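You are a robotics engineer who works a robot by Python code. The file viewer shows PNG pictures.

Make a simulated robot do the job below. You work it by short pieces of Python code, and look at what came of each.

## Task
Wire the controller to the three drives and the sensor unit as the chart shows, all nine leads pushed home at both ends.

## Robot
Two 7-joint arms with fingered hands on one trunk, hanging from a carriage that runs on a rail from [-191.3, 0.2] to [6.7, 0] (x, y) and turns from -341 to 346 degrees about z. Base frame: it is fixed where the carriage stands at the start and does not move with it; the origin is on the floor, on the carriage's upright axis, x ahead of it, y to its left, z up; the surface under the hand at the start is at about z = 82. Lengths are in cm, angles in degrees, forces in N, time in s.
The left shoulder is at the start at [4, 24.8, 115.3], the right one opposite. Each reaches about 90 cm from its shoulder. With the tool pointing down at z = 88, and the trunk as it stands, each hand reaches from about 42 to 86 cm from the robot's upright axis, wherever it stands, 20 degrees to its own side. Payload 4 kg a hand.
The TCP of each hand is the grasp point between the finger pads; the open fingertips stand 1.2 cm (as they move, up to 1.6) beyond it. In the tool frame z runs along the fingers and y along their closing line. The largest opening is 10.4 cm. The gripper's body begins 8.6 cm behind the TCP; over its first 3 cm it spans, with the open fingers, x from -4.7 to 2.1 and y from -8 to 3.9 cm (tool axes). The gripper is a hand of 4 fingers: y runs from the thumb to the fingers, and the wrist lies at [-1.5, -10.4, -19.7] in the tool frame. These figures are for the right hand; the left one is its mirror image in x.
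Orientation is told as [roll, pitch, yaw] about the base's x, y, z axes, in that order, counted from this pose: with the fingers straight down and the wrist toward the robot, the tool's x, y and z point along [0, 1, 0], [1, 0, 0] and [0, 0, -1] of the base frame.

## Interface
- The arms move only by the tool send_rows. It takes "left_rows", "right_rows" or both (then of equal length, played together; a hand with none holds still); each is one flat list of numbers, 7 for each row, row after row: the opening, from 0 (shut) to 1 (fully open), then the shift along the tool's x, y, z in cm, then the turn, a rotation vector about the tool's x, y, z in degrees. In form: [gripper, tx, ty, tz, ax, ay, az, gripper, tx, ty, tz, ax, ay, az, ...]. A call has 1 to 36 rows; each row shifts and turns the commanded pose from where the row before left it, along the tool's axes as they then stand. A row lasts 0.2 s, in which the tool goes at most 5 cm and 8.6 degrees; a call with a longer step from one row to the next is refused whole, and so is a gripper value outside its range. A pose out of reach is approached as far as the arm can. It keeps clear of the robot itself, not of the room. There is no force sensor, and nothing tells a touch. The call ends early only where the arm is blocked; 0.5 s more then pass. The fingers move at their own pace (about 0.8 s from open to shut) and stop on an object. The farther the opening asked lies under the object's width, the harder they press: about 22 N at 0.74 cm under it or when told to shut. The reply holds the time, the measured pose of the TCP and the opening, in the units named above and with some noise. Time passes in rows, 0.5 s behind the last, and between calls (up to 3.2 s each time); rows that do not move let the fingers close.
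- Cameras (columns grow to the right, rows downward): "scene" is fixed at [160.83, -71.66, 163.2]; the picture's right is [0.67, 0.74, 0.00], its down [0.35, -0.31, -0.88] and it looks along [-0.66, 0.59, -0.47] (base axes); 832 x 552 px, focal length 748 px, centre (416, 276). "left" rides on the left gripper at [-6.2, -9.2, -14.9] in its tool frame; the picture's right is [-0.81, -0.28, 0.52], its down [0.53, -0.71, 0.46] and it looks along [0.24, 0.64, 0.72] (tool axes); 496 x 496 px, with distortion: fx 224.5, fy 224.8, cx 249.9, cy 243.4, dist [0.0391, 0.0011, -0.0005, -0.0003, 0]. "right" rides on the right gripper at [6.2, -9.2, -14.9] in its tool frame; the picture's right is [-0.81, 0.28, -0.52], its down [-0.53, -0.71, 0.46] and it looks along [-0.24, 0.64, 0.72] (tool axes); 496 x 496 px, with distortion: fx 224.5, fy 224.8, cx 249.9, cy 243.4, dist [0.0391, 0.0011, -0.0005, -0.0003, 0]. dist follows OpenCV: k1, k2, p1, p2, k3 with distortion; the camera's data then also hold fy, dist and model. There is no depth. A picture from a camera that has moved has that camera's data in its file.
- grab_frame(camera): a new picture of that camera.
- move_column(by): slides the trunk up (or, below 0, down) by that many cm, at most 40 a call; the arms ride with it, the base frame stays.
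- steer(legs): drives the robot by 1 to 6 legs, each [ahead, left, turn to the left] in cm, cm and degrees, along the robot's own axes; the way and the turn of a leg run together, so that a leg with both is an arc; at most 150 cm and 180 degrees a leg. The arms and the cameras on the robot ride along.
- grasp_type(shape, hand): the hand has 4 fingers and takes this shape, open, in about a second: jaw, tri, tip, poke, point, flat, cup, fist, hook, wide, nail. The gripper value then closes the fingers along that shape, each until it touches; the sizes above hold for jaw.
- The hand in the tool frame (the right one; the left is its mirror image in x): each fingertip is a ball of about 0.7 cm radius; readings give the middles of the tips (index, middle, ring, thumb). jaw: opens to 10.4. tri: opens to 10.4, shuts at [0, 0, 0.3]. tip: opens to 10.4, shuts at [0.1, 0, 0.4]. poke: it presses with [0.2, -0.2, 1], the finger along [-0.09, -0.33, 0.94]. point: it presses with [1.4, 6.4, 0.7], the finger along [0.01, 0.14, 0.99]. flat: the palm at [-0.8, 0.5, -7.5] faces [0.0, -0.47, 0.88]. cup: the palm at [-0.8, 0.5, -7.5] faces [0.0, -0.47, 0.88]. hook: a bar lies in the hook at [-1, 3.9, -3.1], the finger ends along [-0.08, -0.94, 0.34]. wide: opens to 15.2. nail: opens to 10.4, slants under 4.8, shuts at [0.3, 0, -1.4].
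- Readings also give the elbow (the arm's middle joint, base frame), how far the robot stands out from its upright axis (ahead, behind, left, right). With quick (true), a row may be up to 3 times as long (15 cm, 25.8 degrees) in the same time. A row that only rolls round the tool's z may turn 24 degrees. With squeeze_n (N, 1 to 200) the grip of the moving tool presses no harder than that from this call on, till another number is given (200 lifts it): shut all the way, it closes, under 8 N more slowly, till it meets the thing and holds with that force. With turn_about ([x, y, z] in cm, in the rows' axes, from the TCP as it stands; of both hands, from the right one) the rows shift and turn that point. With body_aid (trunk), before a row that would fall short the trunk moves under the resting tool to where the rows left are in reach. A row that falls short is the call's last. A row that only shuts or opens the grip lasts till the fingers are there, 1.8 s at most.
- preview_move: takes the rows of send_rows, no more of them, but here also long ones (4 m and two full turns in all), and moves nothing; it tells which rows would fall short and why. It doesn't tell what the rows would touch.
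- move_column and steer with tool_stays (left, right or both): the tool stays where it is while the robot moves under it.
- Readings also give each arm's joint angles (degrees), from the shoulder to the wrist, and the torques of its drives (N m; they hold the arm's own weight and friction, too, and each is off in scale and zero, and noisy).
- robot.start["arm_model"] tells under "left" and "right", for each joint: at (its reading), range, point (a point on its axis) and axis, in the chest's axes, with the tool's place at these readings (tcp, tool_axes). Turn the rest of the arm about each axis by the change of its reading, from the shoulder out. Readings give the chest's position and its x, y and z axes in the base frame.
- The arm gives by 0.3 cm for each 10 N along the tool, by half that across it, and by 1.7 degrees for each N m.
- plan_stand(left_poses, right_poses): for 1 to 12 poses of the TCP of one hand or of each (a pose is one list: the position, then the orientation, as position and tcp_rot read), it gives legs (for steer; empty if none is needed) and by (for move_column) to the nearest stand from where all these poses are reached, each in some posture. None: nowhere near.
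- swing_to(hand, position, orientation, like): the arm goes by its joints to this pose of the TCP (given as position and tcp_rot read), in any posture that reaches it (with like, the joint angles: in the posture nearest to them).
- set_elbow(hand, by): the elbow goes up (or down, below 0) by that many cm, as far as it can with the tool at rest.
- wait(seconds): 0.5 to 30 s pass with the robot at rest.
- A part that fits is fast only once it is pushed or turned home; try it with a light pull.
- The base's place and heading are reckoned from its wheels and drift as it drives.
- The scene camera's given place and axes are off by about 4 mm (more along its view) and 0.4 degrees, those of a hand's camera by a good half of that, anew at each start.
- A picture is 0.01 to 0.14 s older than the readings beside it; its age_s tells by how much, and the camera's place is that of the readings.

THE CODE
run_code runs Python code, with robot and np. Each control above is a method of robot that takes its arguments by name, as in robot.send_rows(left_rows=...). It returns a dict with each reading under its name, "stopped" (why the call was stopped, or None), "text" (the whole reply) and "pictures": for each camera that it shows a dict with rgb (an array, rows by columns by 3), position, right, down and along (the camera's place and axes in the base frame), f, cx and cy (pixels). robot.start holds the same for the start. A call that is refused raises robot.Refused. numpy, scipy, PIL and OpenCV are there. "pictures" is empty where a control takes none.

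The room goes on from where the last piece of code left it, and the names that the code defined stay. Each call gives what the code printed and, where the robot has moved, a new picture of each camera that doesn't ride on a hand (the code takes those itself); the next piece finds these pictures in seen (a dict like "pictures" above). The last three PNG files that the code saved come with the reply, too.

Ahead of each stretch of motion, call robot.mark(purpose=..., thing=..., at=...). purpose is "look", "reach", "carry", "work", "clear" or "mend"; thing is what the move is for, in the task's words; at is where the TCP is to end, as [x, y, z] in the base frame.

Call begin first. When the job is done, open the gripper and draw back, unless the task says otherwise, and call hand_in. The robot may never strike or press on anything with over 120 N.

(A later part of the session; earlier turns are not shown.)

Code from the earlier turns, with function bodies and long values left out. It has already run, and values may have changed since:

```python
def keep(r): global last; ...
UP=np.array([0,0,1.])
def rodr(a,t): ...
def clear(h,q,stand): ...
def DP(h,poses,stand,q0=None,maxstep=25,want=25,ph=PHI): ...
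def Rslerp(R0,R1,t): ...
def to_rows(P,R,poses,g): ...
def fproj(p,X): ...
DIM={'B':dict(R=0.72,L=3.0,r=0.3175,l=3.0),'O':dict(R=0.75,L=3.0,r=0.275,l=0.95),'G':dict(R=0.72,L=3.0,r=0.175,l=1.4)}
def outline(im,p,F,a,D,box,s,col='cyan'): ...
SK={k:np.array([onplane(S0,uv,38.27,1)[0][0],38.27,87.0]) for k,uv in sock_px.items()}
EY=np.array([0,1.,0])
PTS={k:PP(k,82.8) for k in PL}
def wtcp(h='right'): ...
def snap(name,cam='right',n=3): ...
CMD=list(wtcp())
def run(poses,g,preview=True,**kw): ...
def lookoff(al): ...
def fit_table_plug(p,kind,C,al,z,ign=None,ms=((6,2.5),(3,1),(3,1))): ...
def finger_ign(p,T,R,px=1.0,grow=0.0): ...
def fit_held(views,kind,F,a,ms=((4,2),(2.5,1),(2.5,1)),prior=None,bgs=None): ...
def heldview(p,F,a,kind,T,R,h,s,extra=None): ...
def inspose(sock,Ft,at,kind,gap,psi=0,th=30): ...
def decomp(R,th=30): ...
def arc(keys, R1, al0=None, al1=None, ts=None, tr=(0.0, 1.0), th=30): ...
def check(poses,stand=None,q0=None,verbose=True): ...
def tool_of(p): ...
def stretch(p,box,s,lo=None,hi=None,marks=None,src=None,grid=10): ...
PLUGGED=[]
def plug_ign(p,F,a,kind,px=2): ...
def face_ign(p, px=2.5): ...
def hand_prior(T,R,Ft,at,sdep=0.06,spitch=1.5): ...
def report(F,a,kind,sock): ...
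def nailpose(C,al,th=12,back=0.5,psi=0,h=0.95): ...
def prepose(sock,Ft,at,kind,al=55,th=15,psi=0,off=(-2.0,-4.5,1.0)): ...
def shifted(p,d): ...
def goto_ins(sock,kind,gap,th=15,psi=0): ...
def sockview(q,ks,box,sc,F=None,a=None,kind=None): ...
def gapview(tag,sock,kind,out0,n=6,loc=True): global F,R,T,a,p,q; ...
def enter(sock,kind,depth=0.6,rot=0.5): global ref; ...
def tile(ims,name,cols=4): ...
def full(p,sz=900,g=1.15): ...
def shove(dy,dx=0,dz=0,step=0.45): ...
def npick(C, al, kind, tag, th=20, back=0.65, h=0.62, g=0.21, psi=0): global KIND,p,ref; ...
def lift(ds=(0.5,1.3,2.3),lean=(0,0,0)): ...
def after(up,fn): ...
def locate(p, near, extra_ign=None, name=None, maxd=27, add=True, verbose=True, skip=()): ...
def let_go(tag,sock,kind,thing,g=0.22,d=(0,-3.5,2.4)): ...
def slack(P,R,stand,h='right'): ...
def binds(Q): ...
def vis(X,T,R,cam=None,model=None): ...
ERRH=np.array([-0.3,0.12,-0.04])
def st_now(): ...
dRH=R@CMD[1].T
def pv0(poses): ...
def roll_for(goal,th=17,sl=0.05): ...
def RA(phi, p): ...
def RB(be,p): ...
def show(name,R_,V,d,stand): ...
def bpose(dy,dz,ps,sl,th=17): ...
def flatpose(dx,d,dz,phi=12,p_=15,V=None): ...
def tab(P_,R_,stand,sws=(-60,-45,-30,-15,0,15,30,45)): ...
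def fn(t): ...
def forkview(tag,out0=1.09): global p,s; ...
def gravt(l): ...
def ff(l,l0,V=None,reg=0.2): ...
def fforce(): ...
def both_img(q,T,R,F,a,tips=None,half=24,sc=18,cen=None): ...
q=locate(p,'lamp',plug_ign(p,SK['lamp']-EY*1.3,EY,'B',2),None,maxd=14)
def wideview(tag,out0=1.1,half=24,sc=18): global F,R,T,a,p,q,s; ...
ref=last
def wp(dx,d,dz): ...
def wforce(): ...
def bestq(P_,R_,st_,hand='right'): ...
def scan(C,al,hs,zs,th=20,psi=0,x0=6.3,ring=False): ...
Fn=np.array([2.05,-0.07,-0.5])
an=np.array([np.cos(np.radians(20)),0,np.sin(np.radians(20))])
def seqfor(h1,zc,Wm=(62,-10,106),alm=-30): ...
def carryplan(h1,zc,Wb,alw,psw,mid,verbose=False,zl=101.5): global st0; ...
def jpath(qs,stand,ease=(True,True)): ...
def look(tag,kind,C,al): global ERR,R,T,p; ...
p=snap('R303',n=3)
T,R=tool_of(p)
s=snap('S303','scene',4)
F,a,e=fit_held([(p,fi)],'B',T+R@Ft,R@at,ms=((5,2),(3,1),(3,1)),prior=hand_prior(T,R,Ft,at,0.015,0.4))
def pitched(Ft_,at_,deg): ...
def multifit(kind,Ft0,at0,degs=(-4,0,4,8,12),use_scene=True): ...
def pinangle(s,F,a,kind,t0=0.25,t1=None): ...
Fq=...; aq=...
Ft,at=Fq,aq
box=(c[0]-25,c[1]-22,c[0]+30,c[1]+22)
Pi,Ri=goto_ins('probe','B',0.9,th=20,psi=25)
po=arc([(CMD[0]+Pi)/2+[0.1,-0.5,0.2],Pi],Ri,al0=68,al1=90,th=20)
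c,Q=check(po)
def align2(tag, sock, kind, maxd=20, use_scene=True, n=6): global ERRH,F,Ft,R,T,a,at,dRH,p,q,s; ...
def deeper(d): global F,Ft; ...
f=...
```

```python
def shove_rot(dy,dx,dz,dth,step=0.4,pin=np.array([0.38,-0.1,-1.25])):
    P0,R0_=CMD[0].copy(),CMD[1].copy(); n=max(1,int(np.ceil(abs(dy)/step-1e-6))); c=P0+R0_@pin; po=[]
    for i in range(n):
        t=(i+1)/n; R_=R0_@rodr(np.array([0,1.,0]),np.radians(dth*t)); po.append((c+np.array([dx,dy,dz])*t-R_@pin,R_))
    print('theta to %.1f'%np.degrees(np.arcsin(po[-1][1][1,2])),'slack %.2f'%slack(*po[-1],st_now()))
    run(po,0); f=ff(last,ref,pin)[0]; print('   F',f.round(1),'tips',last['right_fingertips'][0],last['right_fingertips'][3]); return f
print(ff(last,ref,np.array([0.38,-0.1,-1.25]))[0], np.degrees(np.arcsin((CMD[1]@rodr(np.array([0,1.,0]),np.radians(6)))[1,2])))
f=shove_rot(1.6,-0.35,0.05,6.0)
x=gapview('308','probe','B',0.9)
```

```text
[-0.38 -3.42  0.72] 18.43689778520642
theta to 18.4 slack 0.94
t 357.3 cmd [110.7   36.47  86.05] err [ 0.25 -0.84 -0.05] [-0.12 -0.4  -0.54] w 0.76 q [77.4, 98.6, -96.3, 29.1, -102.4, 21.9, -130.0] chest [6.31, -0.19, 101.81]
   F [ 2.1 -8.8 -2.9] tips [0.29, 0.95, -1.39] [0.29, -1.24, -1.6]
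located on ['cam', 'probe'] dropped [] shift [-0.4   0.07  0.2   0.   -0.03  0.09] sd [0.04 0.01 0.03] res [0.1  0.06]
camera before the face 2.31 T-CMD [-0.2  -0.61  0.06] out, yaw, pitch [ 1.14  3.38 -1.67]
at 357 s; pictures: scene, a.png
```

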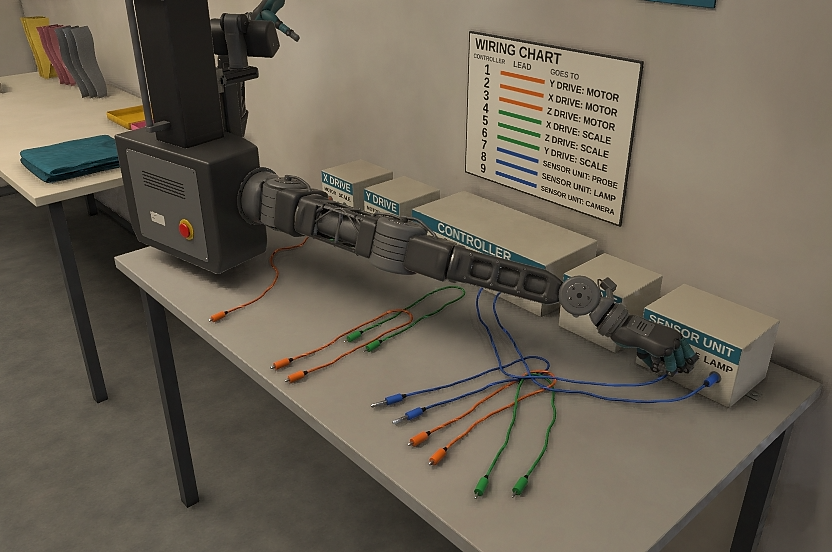

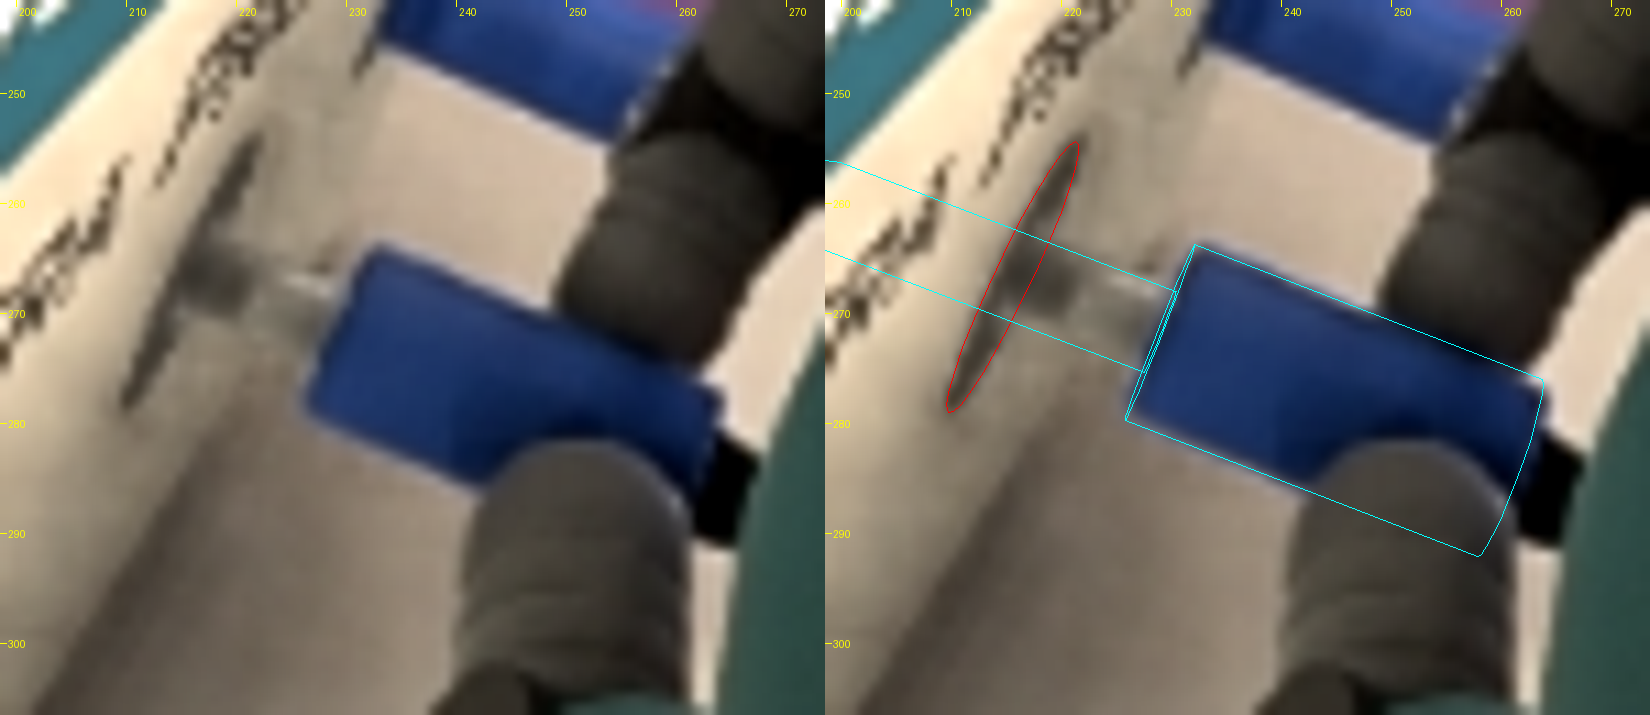

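```python
f=shove_rot(0.35,-0.3,-0.15,0.5)
f=shove_rot(1.35,-0.08,0.0,1.0,step=0.45)
x=gapview('309','probe','B',0.1)
```

```text
theta to 18.9 slack 0.95
t 357.8 cmd [110.4   36.83  85.9 ] err [ 0.39 -0.98  0.11] [-0.11 -0.5  -0.84] w 0.76 q [76.9, 99.0, -96.3, 30.2, -103.7, 21.5, -127.5] chest [6.42, -0.2, 101.96]
   F [  2.8 -10.8   0.3] tips [0.29, 0.95, -1.39] [0.29, -1.24, -1.6]
theta to 19.9 slack 0.72
t 358.7 cmd [110.32  38.2   85.9 ] err [ 0.6  -1.31  0.04] [-0.31 -0.31 -0.53] w 0.75 q [77.7, 96.2, -97.2, 26.1, -98.1, 21.0, -132.6] chest [6.39, -0.28, 101.86]
   F [  2.8 -15.1  -0.4] tips [0.31, 1.16, -1.38] [0.29, -1.24, -1.6]
located on ['cam'] dropped [] shift [-0.23  0.15 -0.04 -0.   -0.   -0.02] sd [0.09 0.03 0.1 ] res [0.01]
camera before the face 1.38 T-CMD [ 0.23 -1.07  0.04] out, yaw, pitch [-0.    2.76 -0.35]
at 359 s; pictures: scene, a.png
```

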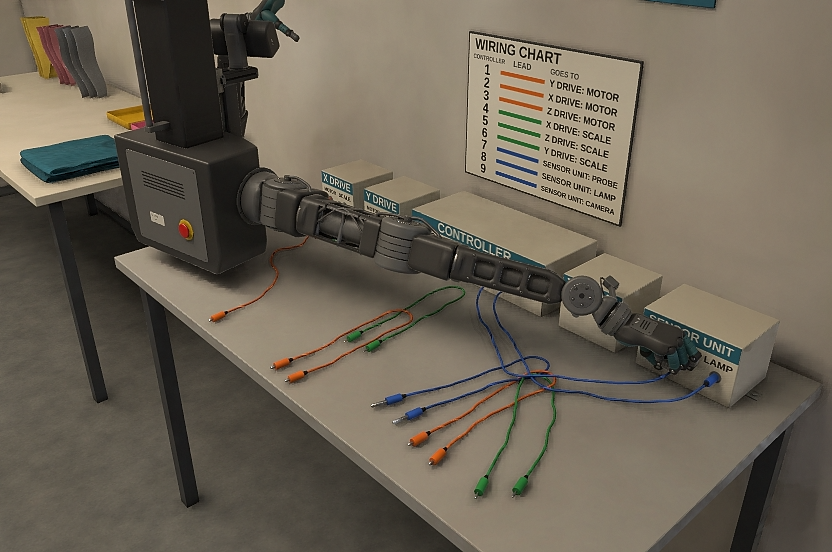

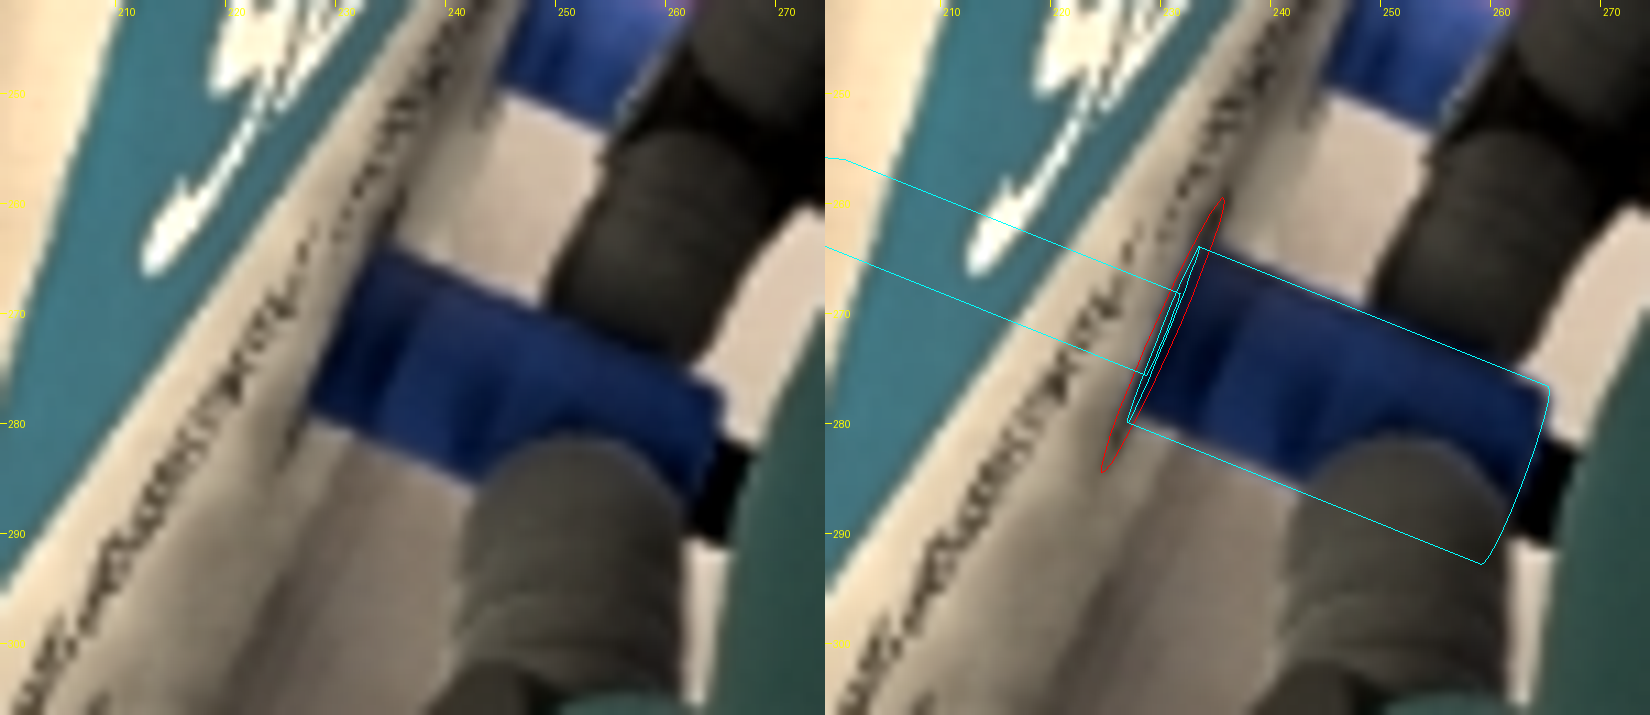

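```python
f=shove_rot(-1.8,0.55,0.03,0,step=0.6)
if f[1]>1.5: o=let_go('310','probe','B','blue lead from controller 7, plug in the PROBE socket',d=(-1.8,-3.2,3.0))
else: gapview('310','probe','B',0.05)
print(PLUGGED)
```

```text
theta to 19.9 slack 0.71
t 359.8 cmd [110.87  36.4   85.93] err [0.02 0.37 0.03] [ 0.05 -0.19  0.04] w 0.74 q [77.8, 97.3, -98.2, 26.8, -94.8, 20.1, -135.2] chest [6.41, -0.0, 101.72]
   F [ 2.5  3.2 -0.3] tips [0.36, 1.09, -1.42] [0.39, -1.23, -1.59]
t 361.5 cmd [109.07  33.2   88.93] err [ 0.01  0.18 -0.13] [-0.04 -0.29 -0.2 ] w 2.35 q [73.9, 110.7, -88.8, 46.8, -113.1, 25.0, -120.2] chest [6.31, -0.03, 101.37]
located on ['cam', 'lamp*'] dropped [] shift [-0.31  0.1  -0.08 -0.01 -0.01  0.34] sd [0.06 0.03 0.07] res [0.05 0.33]
camera before the face 5.29 T-CMD [-0.28  0.34 -0.17] out, yaw, pitch [-0.03  1.78  2.3 ]
['7', '4', 'Xs', '8', 'Xm', 'lamp', 'probe']
at 361 s; pictures: scene, a.png
```

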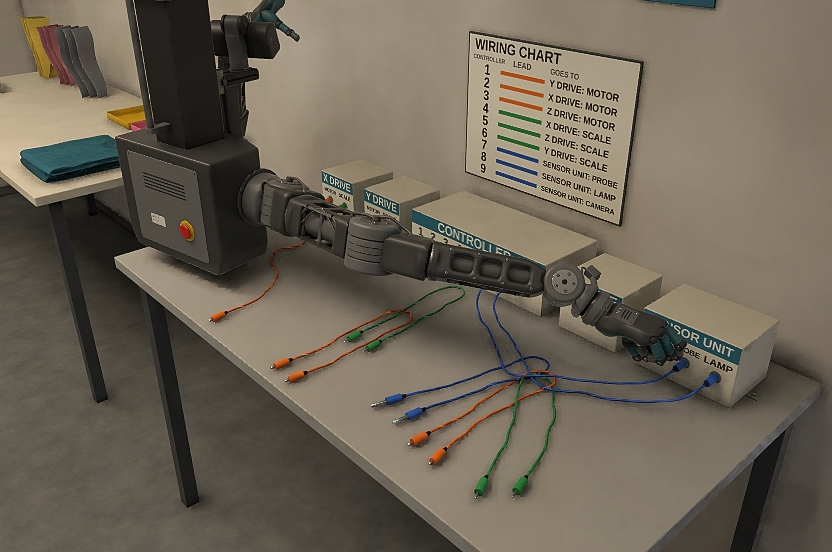

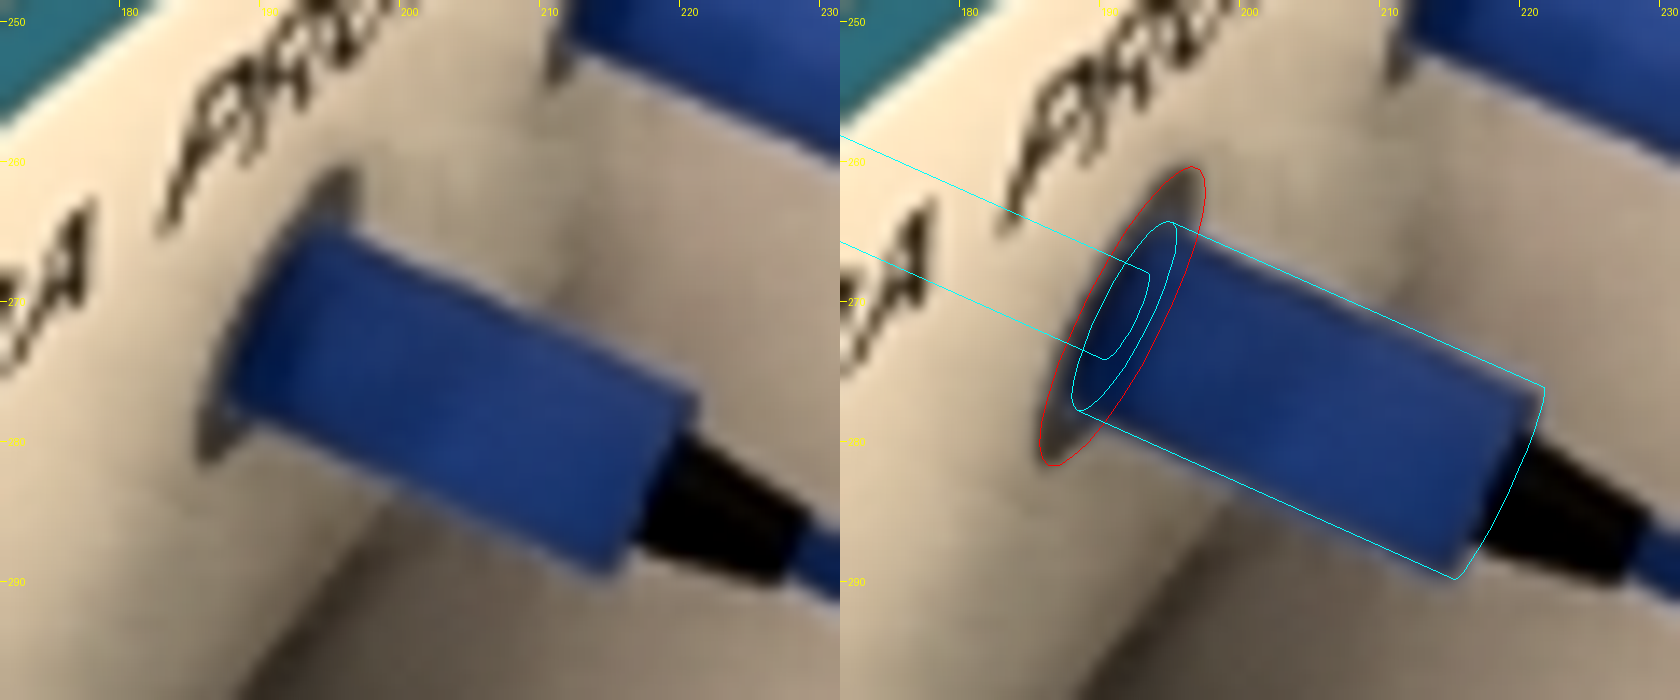

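```python
s=snap('S311','scene',8); POS={}
for k,al_ in (('B3a',-106),('B3b',-97),('O3a',-90),('O3b',-77),('G3a',-65),('G3b',-74),('O2a',-94),('O2b',-94),('G2a',-84),('G2b',-84),('O1a',-72)):
    C_,a_,e=fit_table_plug(s,k[0],PTS[k],al_,82.39); POS[k]=(C_,a_); print(k,C_.round(1),'%.0f'%a_,'%.1f'%e,(C_-PTS[k]).round(1))
st=st_now(); print(st)
def plan_pick(C,al,ps,stand,sock,kind,psi_i,alp=55,q0=None,verbose=False,mids=None,start=None,al0=None,th=20):
    Pk,Rk=nailpose(C,al,th,back=0.6,psi=ps,h=0.62); Pl=Pk+lookoff(al)+UP*2.5; S0_=start or (CMD[0]+UP*(stand[2]-st_now()[2]),CMD[1])
    A=after([S0_],lambda:arc([(S0_[0]+Pl)/2*[1,1,0]+[0,0,max(S0_[0][2],Pl[2])+1.5],Pl],Rk,al0=decomp(S0_[1],20)[0] if al0 is None else al0,al1=al,th=20))
    up=[(Pk+UP*d,Rk) for d in (0,1.3,2.3)]
    Pp,Rp=prepose(sock,Fn,an,kind,al=alp,th=20,psi=psi_i,off=(-2.0,-3.5,1.2)); Pi,Ri=inspose(sock,Fn,an,kind,0.8,psi_i,20)
    B=after(up,lambda:arc([Pk+[0,2,8],(Pk+Pp)/2*[1,1,0]+[0,0,93],Pp],Rp,al0=al,al1=alp,tr=(0.05,1),th=20))
    I=[(Pp+(Pi-Pp)*t,Rslerp(Rp,Ri,t)) for t in (0.33,0.66,1)]+[(Pi+EY*(DIM[kind]['l']+1.8),Ri)]
    r=DP('right',A+up+B+I,stand,np.array(last['right_joint angles']) if q0 is None else q0)
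    if r is None: return None
    Q=r[1]; cl=np.array([clear('right',q_,stand) for q_ in Q])
    if verbose:
        for i in (0,len(A)//2,len(A)-1,len(A),len(A)+8,len(A)+len(B)+2,len(Q)-1): print('   ',i,Q[i].round().astype(int),cl[i].round(1))
    return '%.0f %s arm %.1f'%(r[0],binds(Q),cl[:,0].min())
for zc in (108,112,116):
    print(zc,[plan_pick(*POS['B3b'],ps,(st[0],st[1],zc),'cam','B',12) for ps in (0,-6,-10)])
    print(' hd92',[plan_pick(*POS['B3b'],ps,(st[0],92,zc),'cam','B',12) for ps in (0,-6,-10)])
```

```text
B3a [78.8 -3.1 82.4] -106 4.3 [0. 0. 0.]
B3b [84.3 -3.2 82.4] -98 4.9 [0. 0. 0.]
O3a [89.7 -7.  82.4] -91 6.3 [ 0. -0.  0.]
O3b [94.9 -7.7 82.4] -77 6.9 [ 0.  -0.1  0. ]
G3a [104.1  -7.3  82.4] -66 4.9 [0. 0. 0.]
G3b [108.   -2.9  82.4] -73 5.1 [ 0. -0.  0.]
O2a [ 56.1 -11.6  82.4] -94 5.6 [0. 0. 0.]
O2b [ 61.5 -12.   82.4] -95 5.9 [-0.  0.  0.]
G2a [57.6  4.6 82.4] -85 7.7 [-0.   0.1  0. ]
G2b [62.9  5.1 82.4] -85 8.0 [-0.1  0.1  0. ]
O1a [ 32.3 -11.8  82.4] -82 6.4 [ 1.1  0.5 -0. ]
(6.31, np.float64(100.8537154255934), 101.37)
108 [None, '2317 j6@21:10 arm 4.2', '1789 j6@20:16 arm 4.2']
 hd92 ['3964 j6@21:1 arm 4.2', '2721 j6@20:11 arm 4.2', '2386 j6@19:16 arm 4.2']
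112 [None, '2108 j1@52:5 arm 4.2', '1706 j1@52:5 arm 4.2']
 hd92 ['3527 j6@21:4 arm 4.2', '2518 j6@20:14 arm 4.2', '2256 j6@18:18 arm 4.2']
116 [None, '2496 j3@52:10 arm 4.2', '2073 j3@52:10 arm 4.2']
 hd92 ['3814 j6@22:5 arm 4.2', '2630 j6@20:17 arm 4.2', '2389 j6@40:20 arm 4.2']
at 361 s; pictures: none, as the robot has not moved
```

```python
for zc,pi_ in ((110,12),(110,18),(112,18)): print(zc,pi_,plan_pick(*POS['B3b'],-7,(st[0],st[1],zc),'cam','B',pi_,verbose=True))
```

```text
0 [  72  113  -87   51 -119   30 -112] [15.4  7.4 24.6]
    12 [ -2 122 -75  53 -59  84 -43] [17.7 17.9 23.1]
    24 [  -2  103 -127   40   21  101    3] [18.7  5.9 25.4]
    25 [  -1  100 -128   46   22   92    1] [12.6 -0.2 25.5]
    33 [-10 122 -97  63 -15  85 -16] [21.1 10.4 23.1]
    48 [  71  111  -95   69 -131   64  -61] [ 4.2  4.1 24.8]
    52 [  93  104 -112   45 -111   30 -113] [ 5.4  0.5 25.4]
110 12 2102 j6@21:14 arm 4.2
    0 [  72  113  -87   51 -119   30 -112] [15.4  7.4 24.6]
    12 [ -2 122 -75  53 -59  84 -43] [17.7 17.9 23.1]
    24 [  -2  103 -127   40   21  101    3] [18.7  5.9 25.4]
    25 [  -1  100 -128   46   22   92    1] [12.6 -0.2 25.5]
    33 [ -5 121 -97  62 -20  87 -15] [21.1 10.5 23.3]
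    48 [  23  111  -74   70 -120   54  -46] [ 2.5  3.  24.7]
    52 [  37  103  -87   51 -116   17  -79] [ 4.5  0.5 25.4]
110 18 1855 j6@21:14 arm 2.5
    0 [  72  113  -87   51 -119   30 -112] [16.9  8.6 24.5]
    12 [ -1 122 -75  54 -60  83 -42] [19.6 19.8 23. ]
    24 [  -9  100 -125   39   26  101    2] [18.7  5.9 25.5]
    25 [ -14   96 -121   45   28   93   -1] [12.6 -0.2 25.6]
    33 [ -1 119 -97  61 -23  86 -12] [21.5 10.5 23.6]
    48 [  30  109  -79   69 -124   56  -46] [ 2.5  3.  25. ]
    52 [  49  101  -96   49 -120   17  -78] [ 4.5  0.5 25.5]
112 18 1826 j6@23:14 arm 2.5
at 361 s; pictures: none, as the robot has not moved
```

```python
C,al=POS['B3b']; PS=-7
Pk,Rk=nailpose(C,al,20,back=0.6,psi=PS,h=0.62); Pl=Pk+lookoff(al)+UP*2.5
robot.mark(purpose='reach',thing='plug of the third blue lead',at=[float(v) for v in Pk])
r=keep(robot.move_column(by=9.5)); CMD[:]=wtcp(); st=st_now(); print(r['time'],r['chest position'],r['right_joint angles'])
po=arc([np.array([97,17,96.]),Pl],Rk,al0=90,al1=al,th=20); c,Q=check(po)
print(robot.preview_move(right_rows=to_rows(CMD[0],CMD[1],po+[(Pk+UP*3,Rk),(Pk,Rk)],0.21))['text'][:700])
```

```text
363.2 [6.45, 0.0, 111.23] [77.1, 110.5, -89.7, 46.5, -114.2, 25.7, -121.5]
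n 25 cost 1079 margin 15 clear arm/hand/trunk [13.63  5.9  23.61] other arm 42.7 end q [  25.  108. -130.   40.   -1.   99.   11.]
every row is in reach
right fingertips at the last pose, as now bent (base frame): [[82.3, -2.1, 82.0], [84.6, -0.2, 85.0], [85.1, 1.5, 85.2], [86.2, -2.6, 82.5]]
at 363 s; pictures: scene
```

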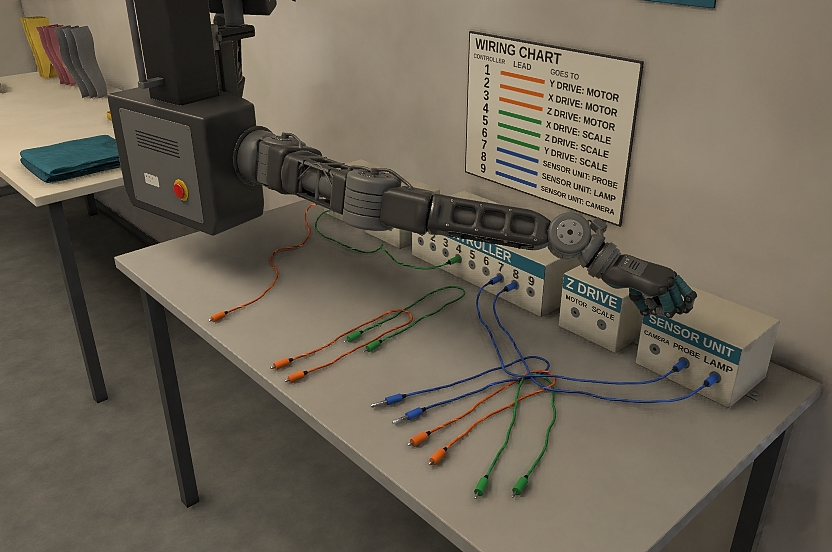

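```python
r=run(po,0.21); C1,al1=look('312','B',C,al)
```

```text
t 368.6 cmd [86.27 -0.14 87.01] err [-0.16  0.15 -0.11] [ 0.14  0.28 -0.17] w 2.27 q [65.3, 117.9, -116.9, 40.1, -48.1, 105.6, 27.6] chest [6.44, -0.08, 111.33]
ERR [-0.06  0.11 -0.12] [84.35 -3.28 82.39] al -97.9 rms 4.4 moved [ 0.1  -0.04  0.  ]
at 369 s; pictures: scene, a.png
```

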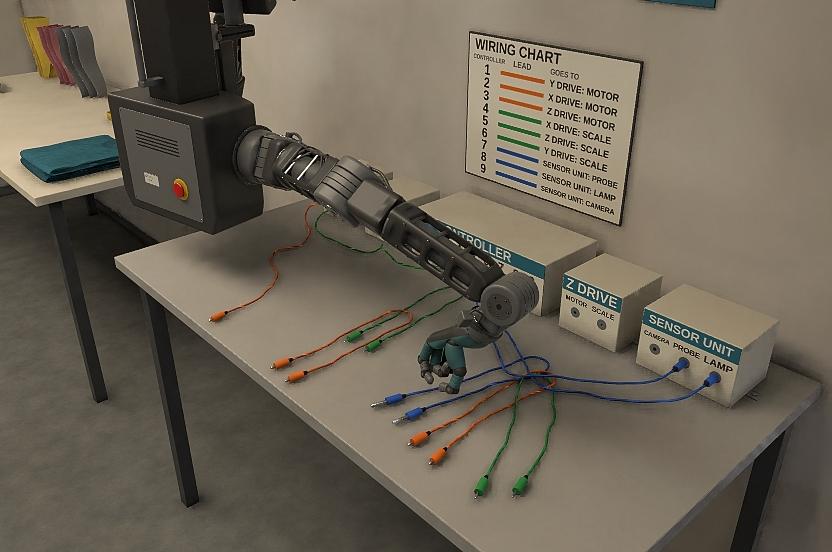

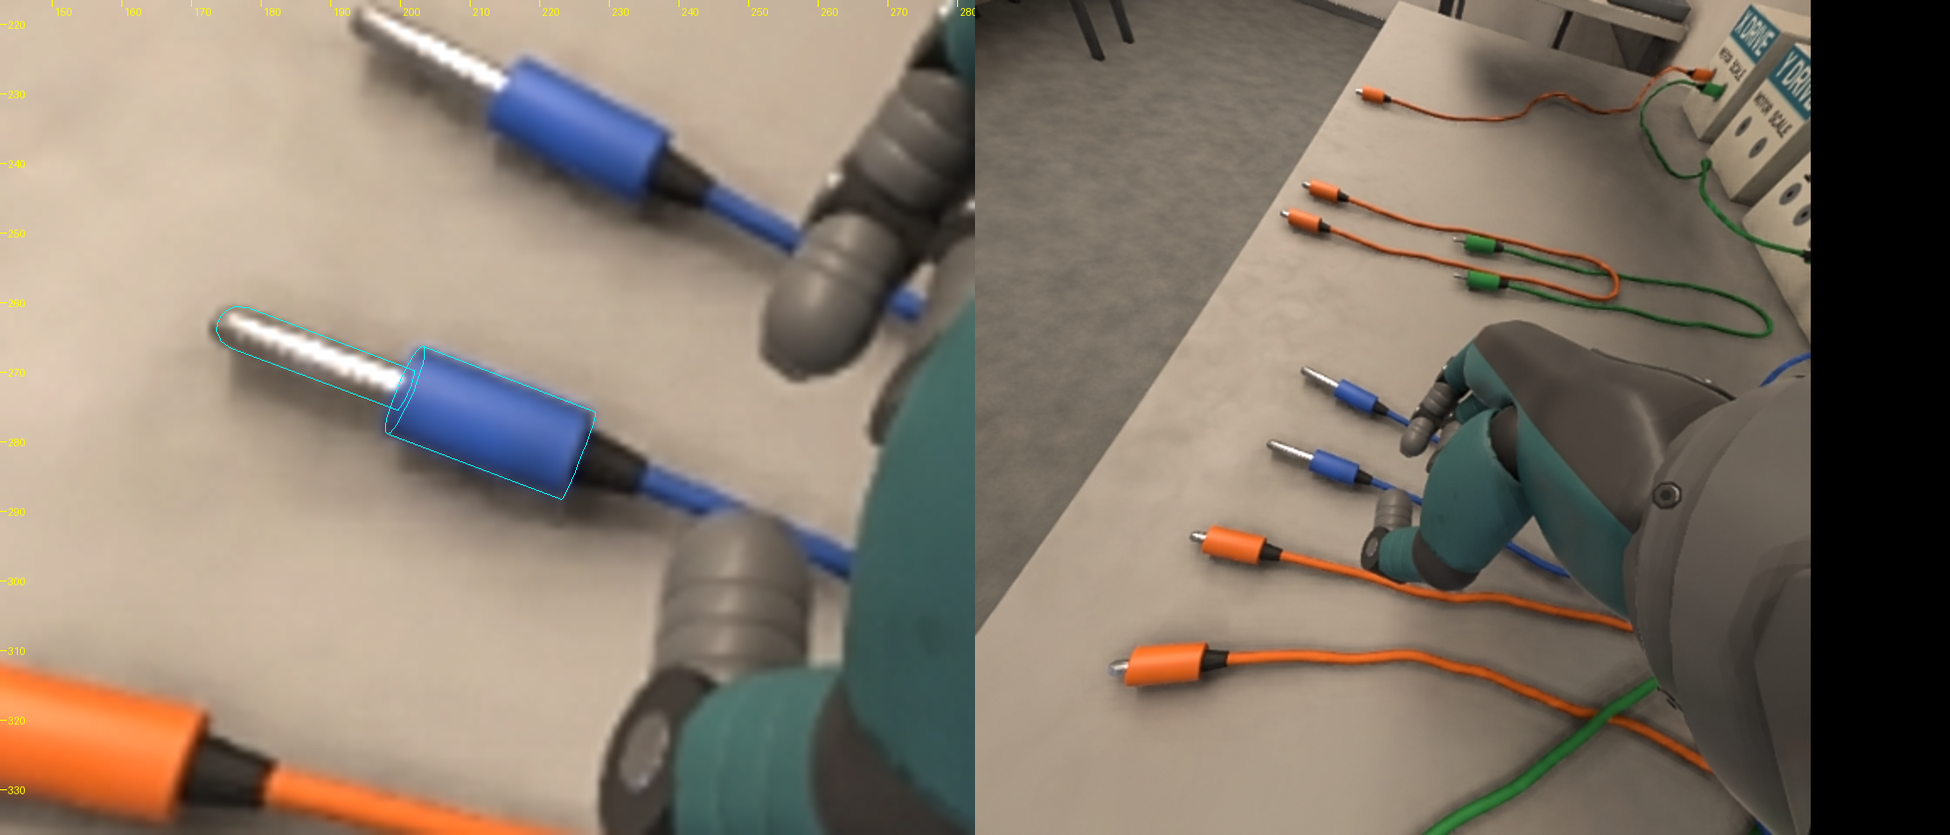

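```python
ok=npick(C1,al1,'B','313',back=0.6,psi=PS,h=0.66); print(ok)
Pk,Rk=CMD[0].copy(),CMD[1].copy(); up=lift(lean=(-0.1,0.2,0))
Pp,Rp=prepose('cam',Ft,at,'B',al=52,th=20,psi=8,off=(-2.0,-3.6,1.5))
po=after(up,lambda:arc([Pk+[0.5,2,8],np.array([94,14,93.]),Pp],Rp,al0=al1,al1=52,tr=(0.05,1),th=20))
c,Q=check(up+po); print(binds(Q),pv0(up+po),'vis',vis(Pp+Rp@(Ft+at),Pp,Rp),vis(Pp+Rp@Ft,Pp,Rp))
```

```text
t 370.3 cmd [84.53 -3.07 81.07] err [-0.09  0.21  0.32] [ 0.17  0.48 -0.24] w 2.4 q [73.8, 121.0, -125.6, 44.9, -50.3, 99.6, 27.8] chest [6.44, 0.04, 111.31]
on the table F [-6.82  0.89 12.07] pinch behind the front 2.06 lateral 0.06 above 0.50, plug turned 0.2, rms 4.0
shut 371.8 1.21 [ 0.39  1.26 -1.52] [ 0.32 -1.11 -1.61]
on the table [ 2.06  0.02 -0.42] [ 0.94 -0.05  0.34] 4.4
True
n 23 cost 426 margin 16 clear arm/hand/trunk [ 4.66  0.46 22.96] other arm 42.7 end q [  12.  112.  -69.   66. -101.   50.  -50.]
j6@0:16 every row is in reach vis 1.2770144983688148 0.3694076269769282
at 372 s; pictures: scene, b.png
```

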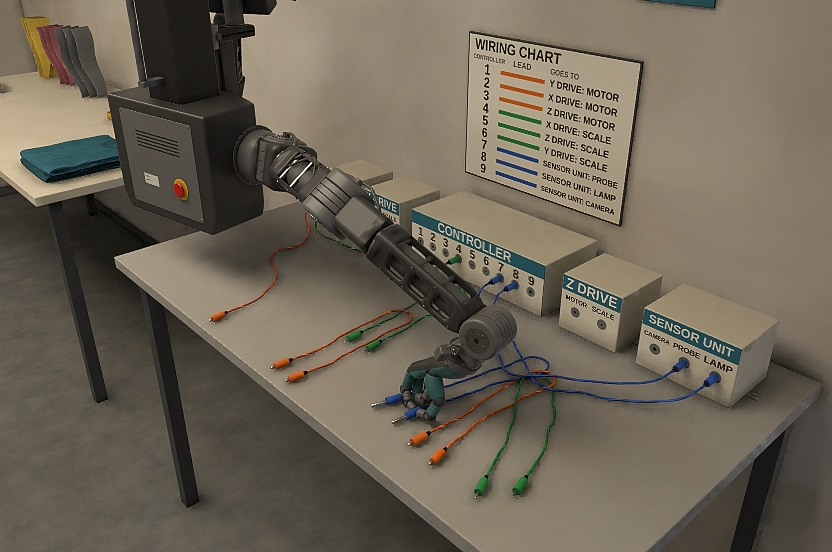

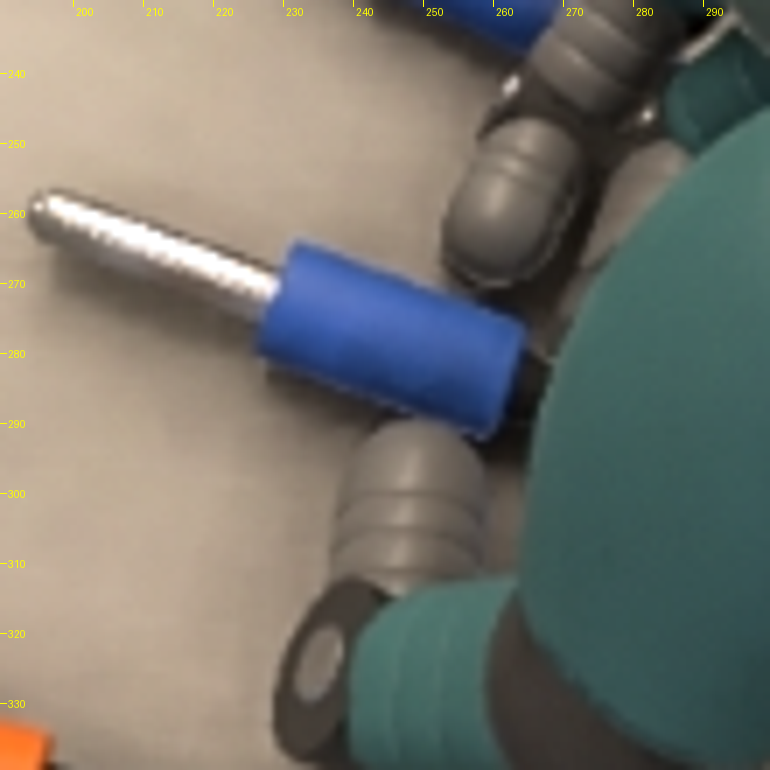

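```python
def carry(up,po,thing,at_):
    robot.mark(purpose='carry',thing=thing,at=[float(v) for v in at_])
    r=run(up,0); print(last['right_fingertips'][0],last['right_fingertips'][3])
    tp=np.array(last['right_fingertips'])
    if r is None or np.linalg.norm(tp[0]-tp[3])<1.95: print('NOT HELD?'); return False
    r=run(po,0,squeeze_n=200); print(last['right_fingertips'][0],last['right_fingertips'][3]); return r is not None and not r['stopped']
def sideview(tag,sock,kind,maxd=25):
    # as-read hand pose, corrected across the line of sight only; plug fitted in the hand view, then depth and pitch from the scene view
    global p,s,q,T,R,F,a,Ft,at,ERRH,SIDE2
    p=snap('R'+tag,n=6); s=snap('S'+tag,'scene',14); T0,R0_=tool_of(p)
    q=locate(p,sock,plug_ign(p,T0+R0_@Ft,R0_@at,kind,3),None,maxd=maxd); T,R=tool_of(q); ERRH=T-CMD[0]
    fi=finger_ign(q,T,R,1.0,-0.05); gi=face_ign(q,1.5); ig=lambda G: fi(G)|gi(G); si=finger_ign(s,T,R,1.0,0.05); res=[]
    F,a,e=fit_held([(q,ig)],kind,T+R@Ft,R@at,ms=((5,2.5),(4,2),(3,1)),prior=hand_prior(T,R,Ft,at,0.02,0.3)); F0,a0=R.T@(F-T),R.T@a; print('was',Ft,at,'hand only',F0,a0)
    for d_ in (-5,0,5,10):
        F1,a1=pitched(F0,a0,d_)
        F,a,e=fit_held([(q,ig)],kind,T+R@F1,R@a1,ms=((3,1),),prior=hand_prior(T,R,F1,a1,0.02,0.3)); F1,a1=R.T@(F-T),R.T@a
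        F,a,e=fit_held([(q,ig),(s,si)],kind,F,a,ms=((3,1),(2.5,1)),prior=hand_prior(T,R,F1,a1,0.15,8)); res.append((R.T@(F-T),R.T@a,e)); print('  ',d_,res[-1][0],res[-1][1],'%.3f'%e,fproj(s,F+a*DIM[kind]['l'])[0].round(1))
    SIDE2=res; i=int(np.argmin([r_[2] for r_ in res])); Ft,at=res[i][:2]; showside(kind); print('T-CMD',ERRH,'took',i)
def showside(kind):
    global F,a
    F,a=T+R@Ft,R@at; c=np.round(fproj(s,F+a*DIM[kind]['l']*0.3)[0]); box=(c[0]-15,c[1]-12,c[0]+17,c[1]+12); im=stretch(s,box,20,grid=5); im2=im.copy(); outline(im2,s,F,a,DIM[kind],box,20)
    tile([heldview(q,F,a,kind,T,R,45,7),im2,im],'a.png',3)
if carry(up,po,'third blue lead, plug to the CAMERA socket',[104.5,35,86]): sideview('314','cam','B')
```

```text
t 372.8 cmd [84.43 -2.87 83.37] err [0.08 0.07 0.06] [ 0.16 -0.32 -0.02] w 0.94 q [69.2, 122.7, -120.9, 47.8, -50.2, 100.0, 28.8] chest [6.39, 0.02, 111.29]
[0.4, 1.09, -1.45] [0.22, -1.24, -1.49]
t 377.3 cmd [99.29 31.49 87.12] err [ 0.02  0.01 -0.02] [0.2  0.07 0.17] w 0.92 q [34.9, 109.2, -77.3, 65.7, -112.1, 57.3, -52.6] chest [6.39, 0.03, 111.34]
[0.28, 1.1, -1.42] [0.14, -1.23, -1.52]
no socket in view
was [ 2.06  0.02 -0.42] [ 0.94 -0.05  0.34] hand only [ 2.03 -0.12 -0.23] [ 0.94 -0.05  0.35]
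   -5 [ 1.95 -0.01 -0.06] [ 0.92 -0.03  0.38] 3.334 [636.3 347.2]
   0 [ 1.96 -0.02 -0.08] [ 0.93 -0.04  0.38] 3.288 [636.3 347. ]
   5 [ 2.08 -0.14 -0.23] [ 0.95 -0.09  0.3 ] 2.895 [636.4 344.4]
   10 [ 2.08 -0.14 -0.23] [ 0.95 -0.09  0.3 ] 2.894 [636.4 344.4]
T-CMD [ 0.21  0.15 -0.01] took 3
at 377 s; pictures: scene, a.png
```

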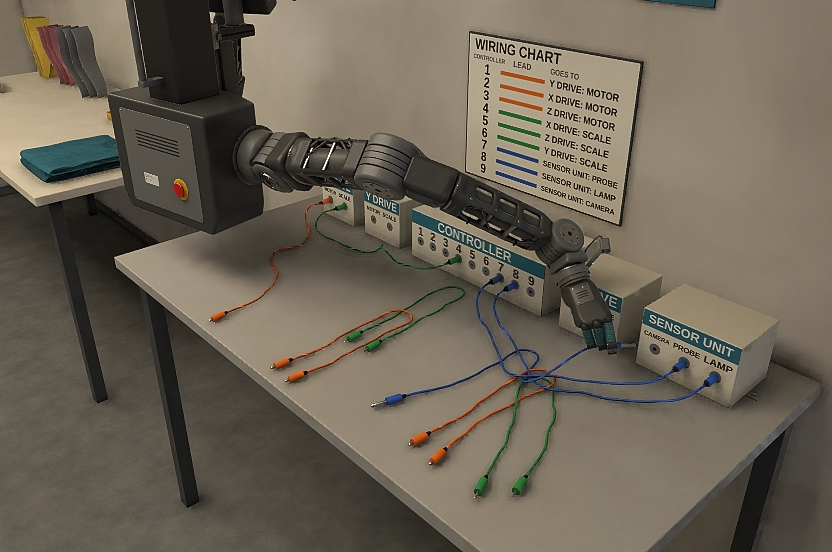

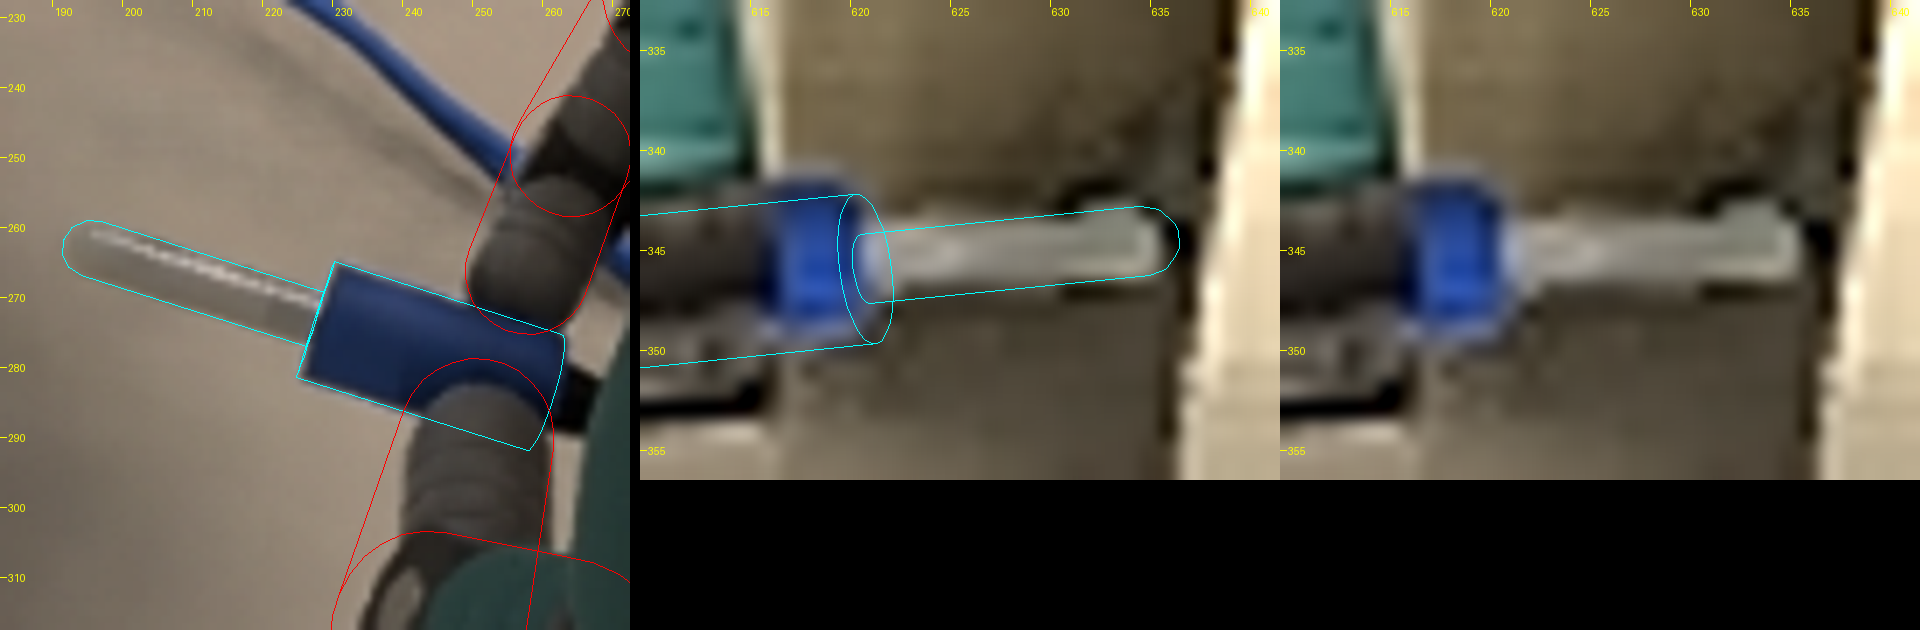

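```python
Ft=np.array([2.1,-0.15,-0.29]); at=np.array([0.935,-0.06,0.35]); at/=np.linalg.norm(at); ERRH=ERRH+[-0.3,0,0]
def locate_lat(p,sock,kind,offs,maxd=20,w=0.7):
    # locate on the sockets; along the line of sight mostly trust the reading plus offs
    T0,R0_=tool_of(p); q=locate(p,sock,plug_ign(p,T0+R0_@Ft,R0_@at,kind,2),None,maxd=maxd); T1,R1=tool_of(q)
    v=SK[sock]-q['position']; v/=np.linalg.norm(v); dl=(T0+offs-T1)@v; print('along the sight: reading minus located %.2f'%dl)
    return shifted(q,v*dl*w)
def align2(tag,sock,kind,offs=(0,0,0),maxd=20,n=6,w=0.7):
    global p,q,s,T,R,F,a,Ft,at,ERRH,dRH
    p=snap('R'+tag,n=n); s=snap('S'+tag,'scene',12)
    q=locate_lat(p,sock,kind,np.array(offs),maxd,w); T,R=tool_of(q); ERRH=T-CMD[0]; dRH=R@CMD[1].T
    fi=finger_ign(q,T,R,1.0,-0.05); gi=face_ign(q,1.5); ig=lambda G: fi(G)|gi(G)
    F,a,e=fit_held([(q,ig)],kind,T+R@Ft,R@at,ms=((4,2),(3,1),(3,1)),prior=hand_prior(T,R,Ft,at,0.008,0.15)); print('was',Ft,at); Ft,at=R.T@(F-T),R.T@a; print('now',Ft,at,'%.1f'%e,'T-CMD',ERRH); d=report(F,a,kind,sock)
    c=np.round(fproj(q,F+a*DIM[kind]['l']/2)[0]); box=(c[0]-45,c[1]-35,c[0]+45,c[1]+35); near=[k for k in SK if abs(SK[k][0]-SK[sock][0])<8]
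    c2=np.round(fproj(s,SK[sock]-EY*1.2)[0]); b2=(c2[0]-16,c2[1]-12,c2[0]+15,c2[1]+12)
    tile([sockview(q,near,box,7,F,a,kind),sockview(s,[sock],b2,20,F,a,kind),stretch(s,b2,20,grid=5)],'a.png',3); return d
def square(sock,kind,psi,al0,gap=0.9,bulge=(0.2,-0.7,0.3)):
    Pi,Ri=goto_ins(sock,kind,gap,th=20,psi=psi)
    po=arc([(CMD[0]+Pi)/2+bulge,Pi],Ri,al0=al0,al1=90,th=20); r_=check(po)
    g=[round(float(SK[sock][1]-(P_+ERRH+R_@(Ft+at*DIM[kind]['l']))[1]),1) for P_,R_ in po]; print('tip before the face',g)
    if r_ is None or min(g)<gap-0.25: return None
    r=run(po,0); print(last['right_fingertips'][0],last['right_fingertips'][3]); return r
if square('cam','B',13,52): align2('315','cam','B',(-0.2,0,0))
```

```text
n 6 cost 169 margin 36 clear arm/hand/trunk [ 5.05  4.31 24.75] other arm 42.7 end q [  37.  108.  -94.   54. -100.   13.  -85.]
tip before the face [3.1, 2.7, 2.5, 1.9, 1.2, 0.9]
t 378.8 cmd [104.53  32.98  85.76] err [0.03 0.05 0.01] [ 0.13 -0.02 -0.21] w 0.93 q [35.6, 107.3, -93.1, 53.9, -100.3, 13.6, -84.3] chest [6.39, 0.01, 111.34]
[0.41, 0.98, -1.48] [0.27, -1.31, -1.45]
located on ['cam', 'probe*', 'lamp*'] dropped [] shift [-0.13  0.02 -0.03 -0.01 -0.01  0.24] sd [0.06 0.02 0.06] res [0.03 0.34 0.44]
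along the sight: reading minus located -0.07
was [ 2.1  -0.15 -0.29] [ 0.93 -0.06  0.35]
now [ 2.09 -0.17 -0.29] [ 0.94 -0.04  0.35] 3.0 T-CMD [-0.23  0.29  0.16]
tip-socket [-0.08 -0.76  0.17] yaw -1.4 pitch 0.3
at 379 s; pictures: scene, a.png
```

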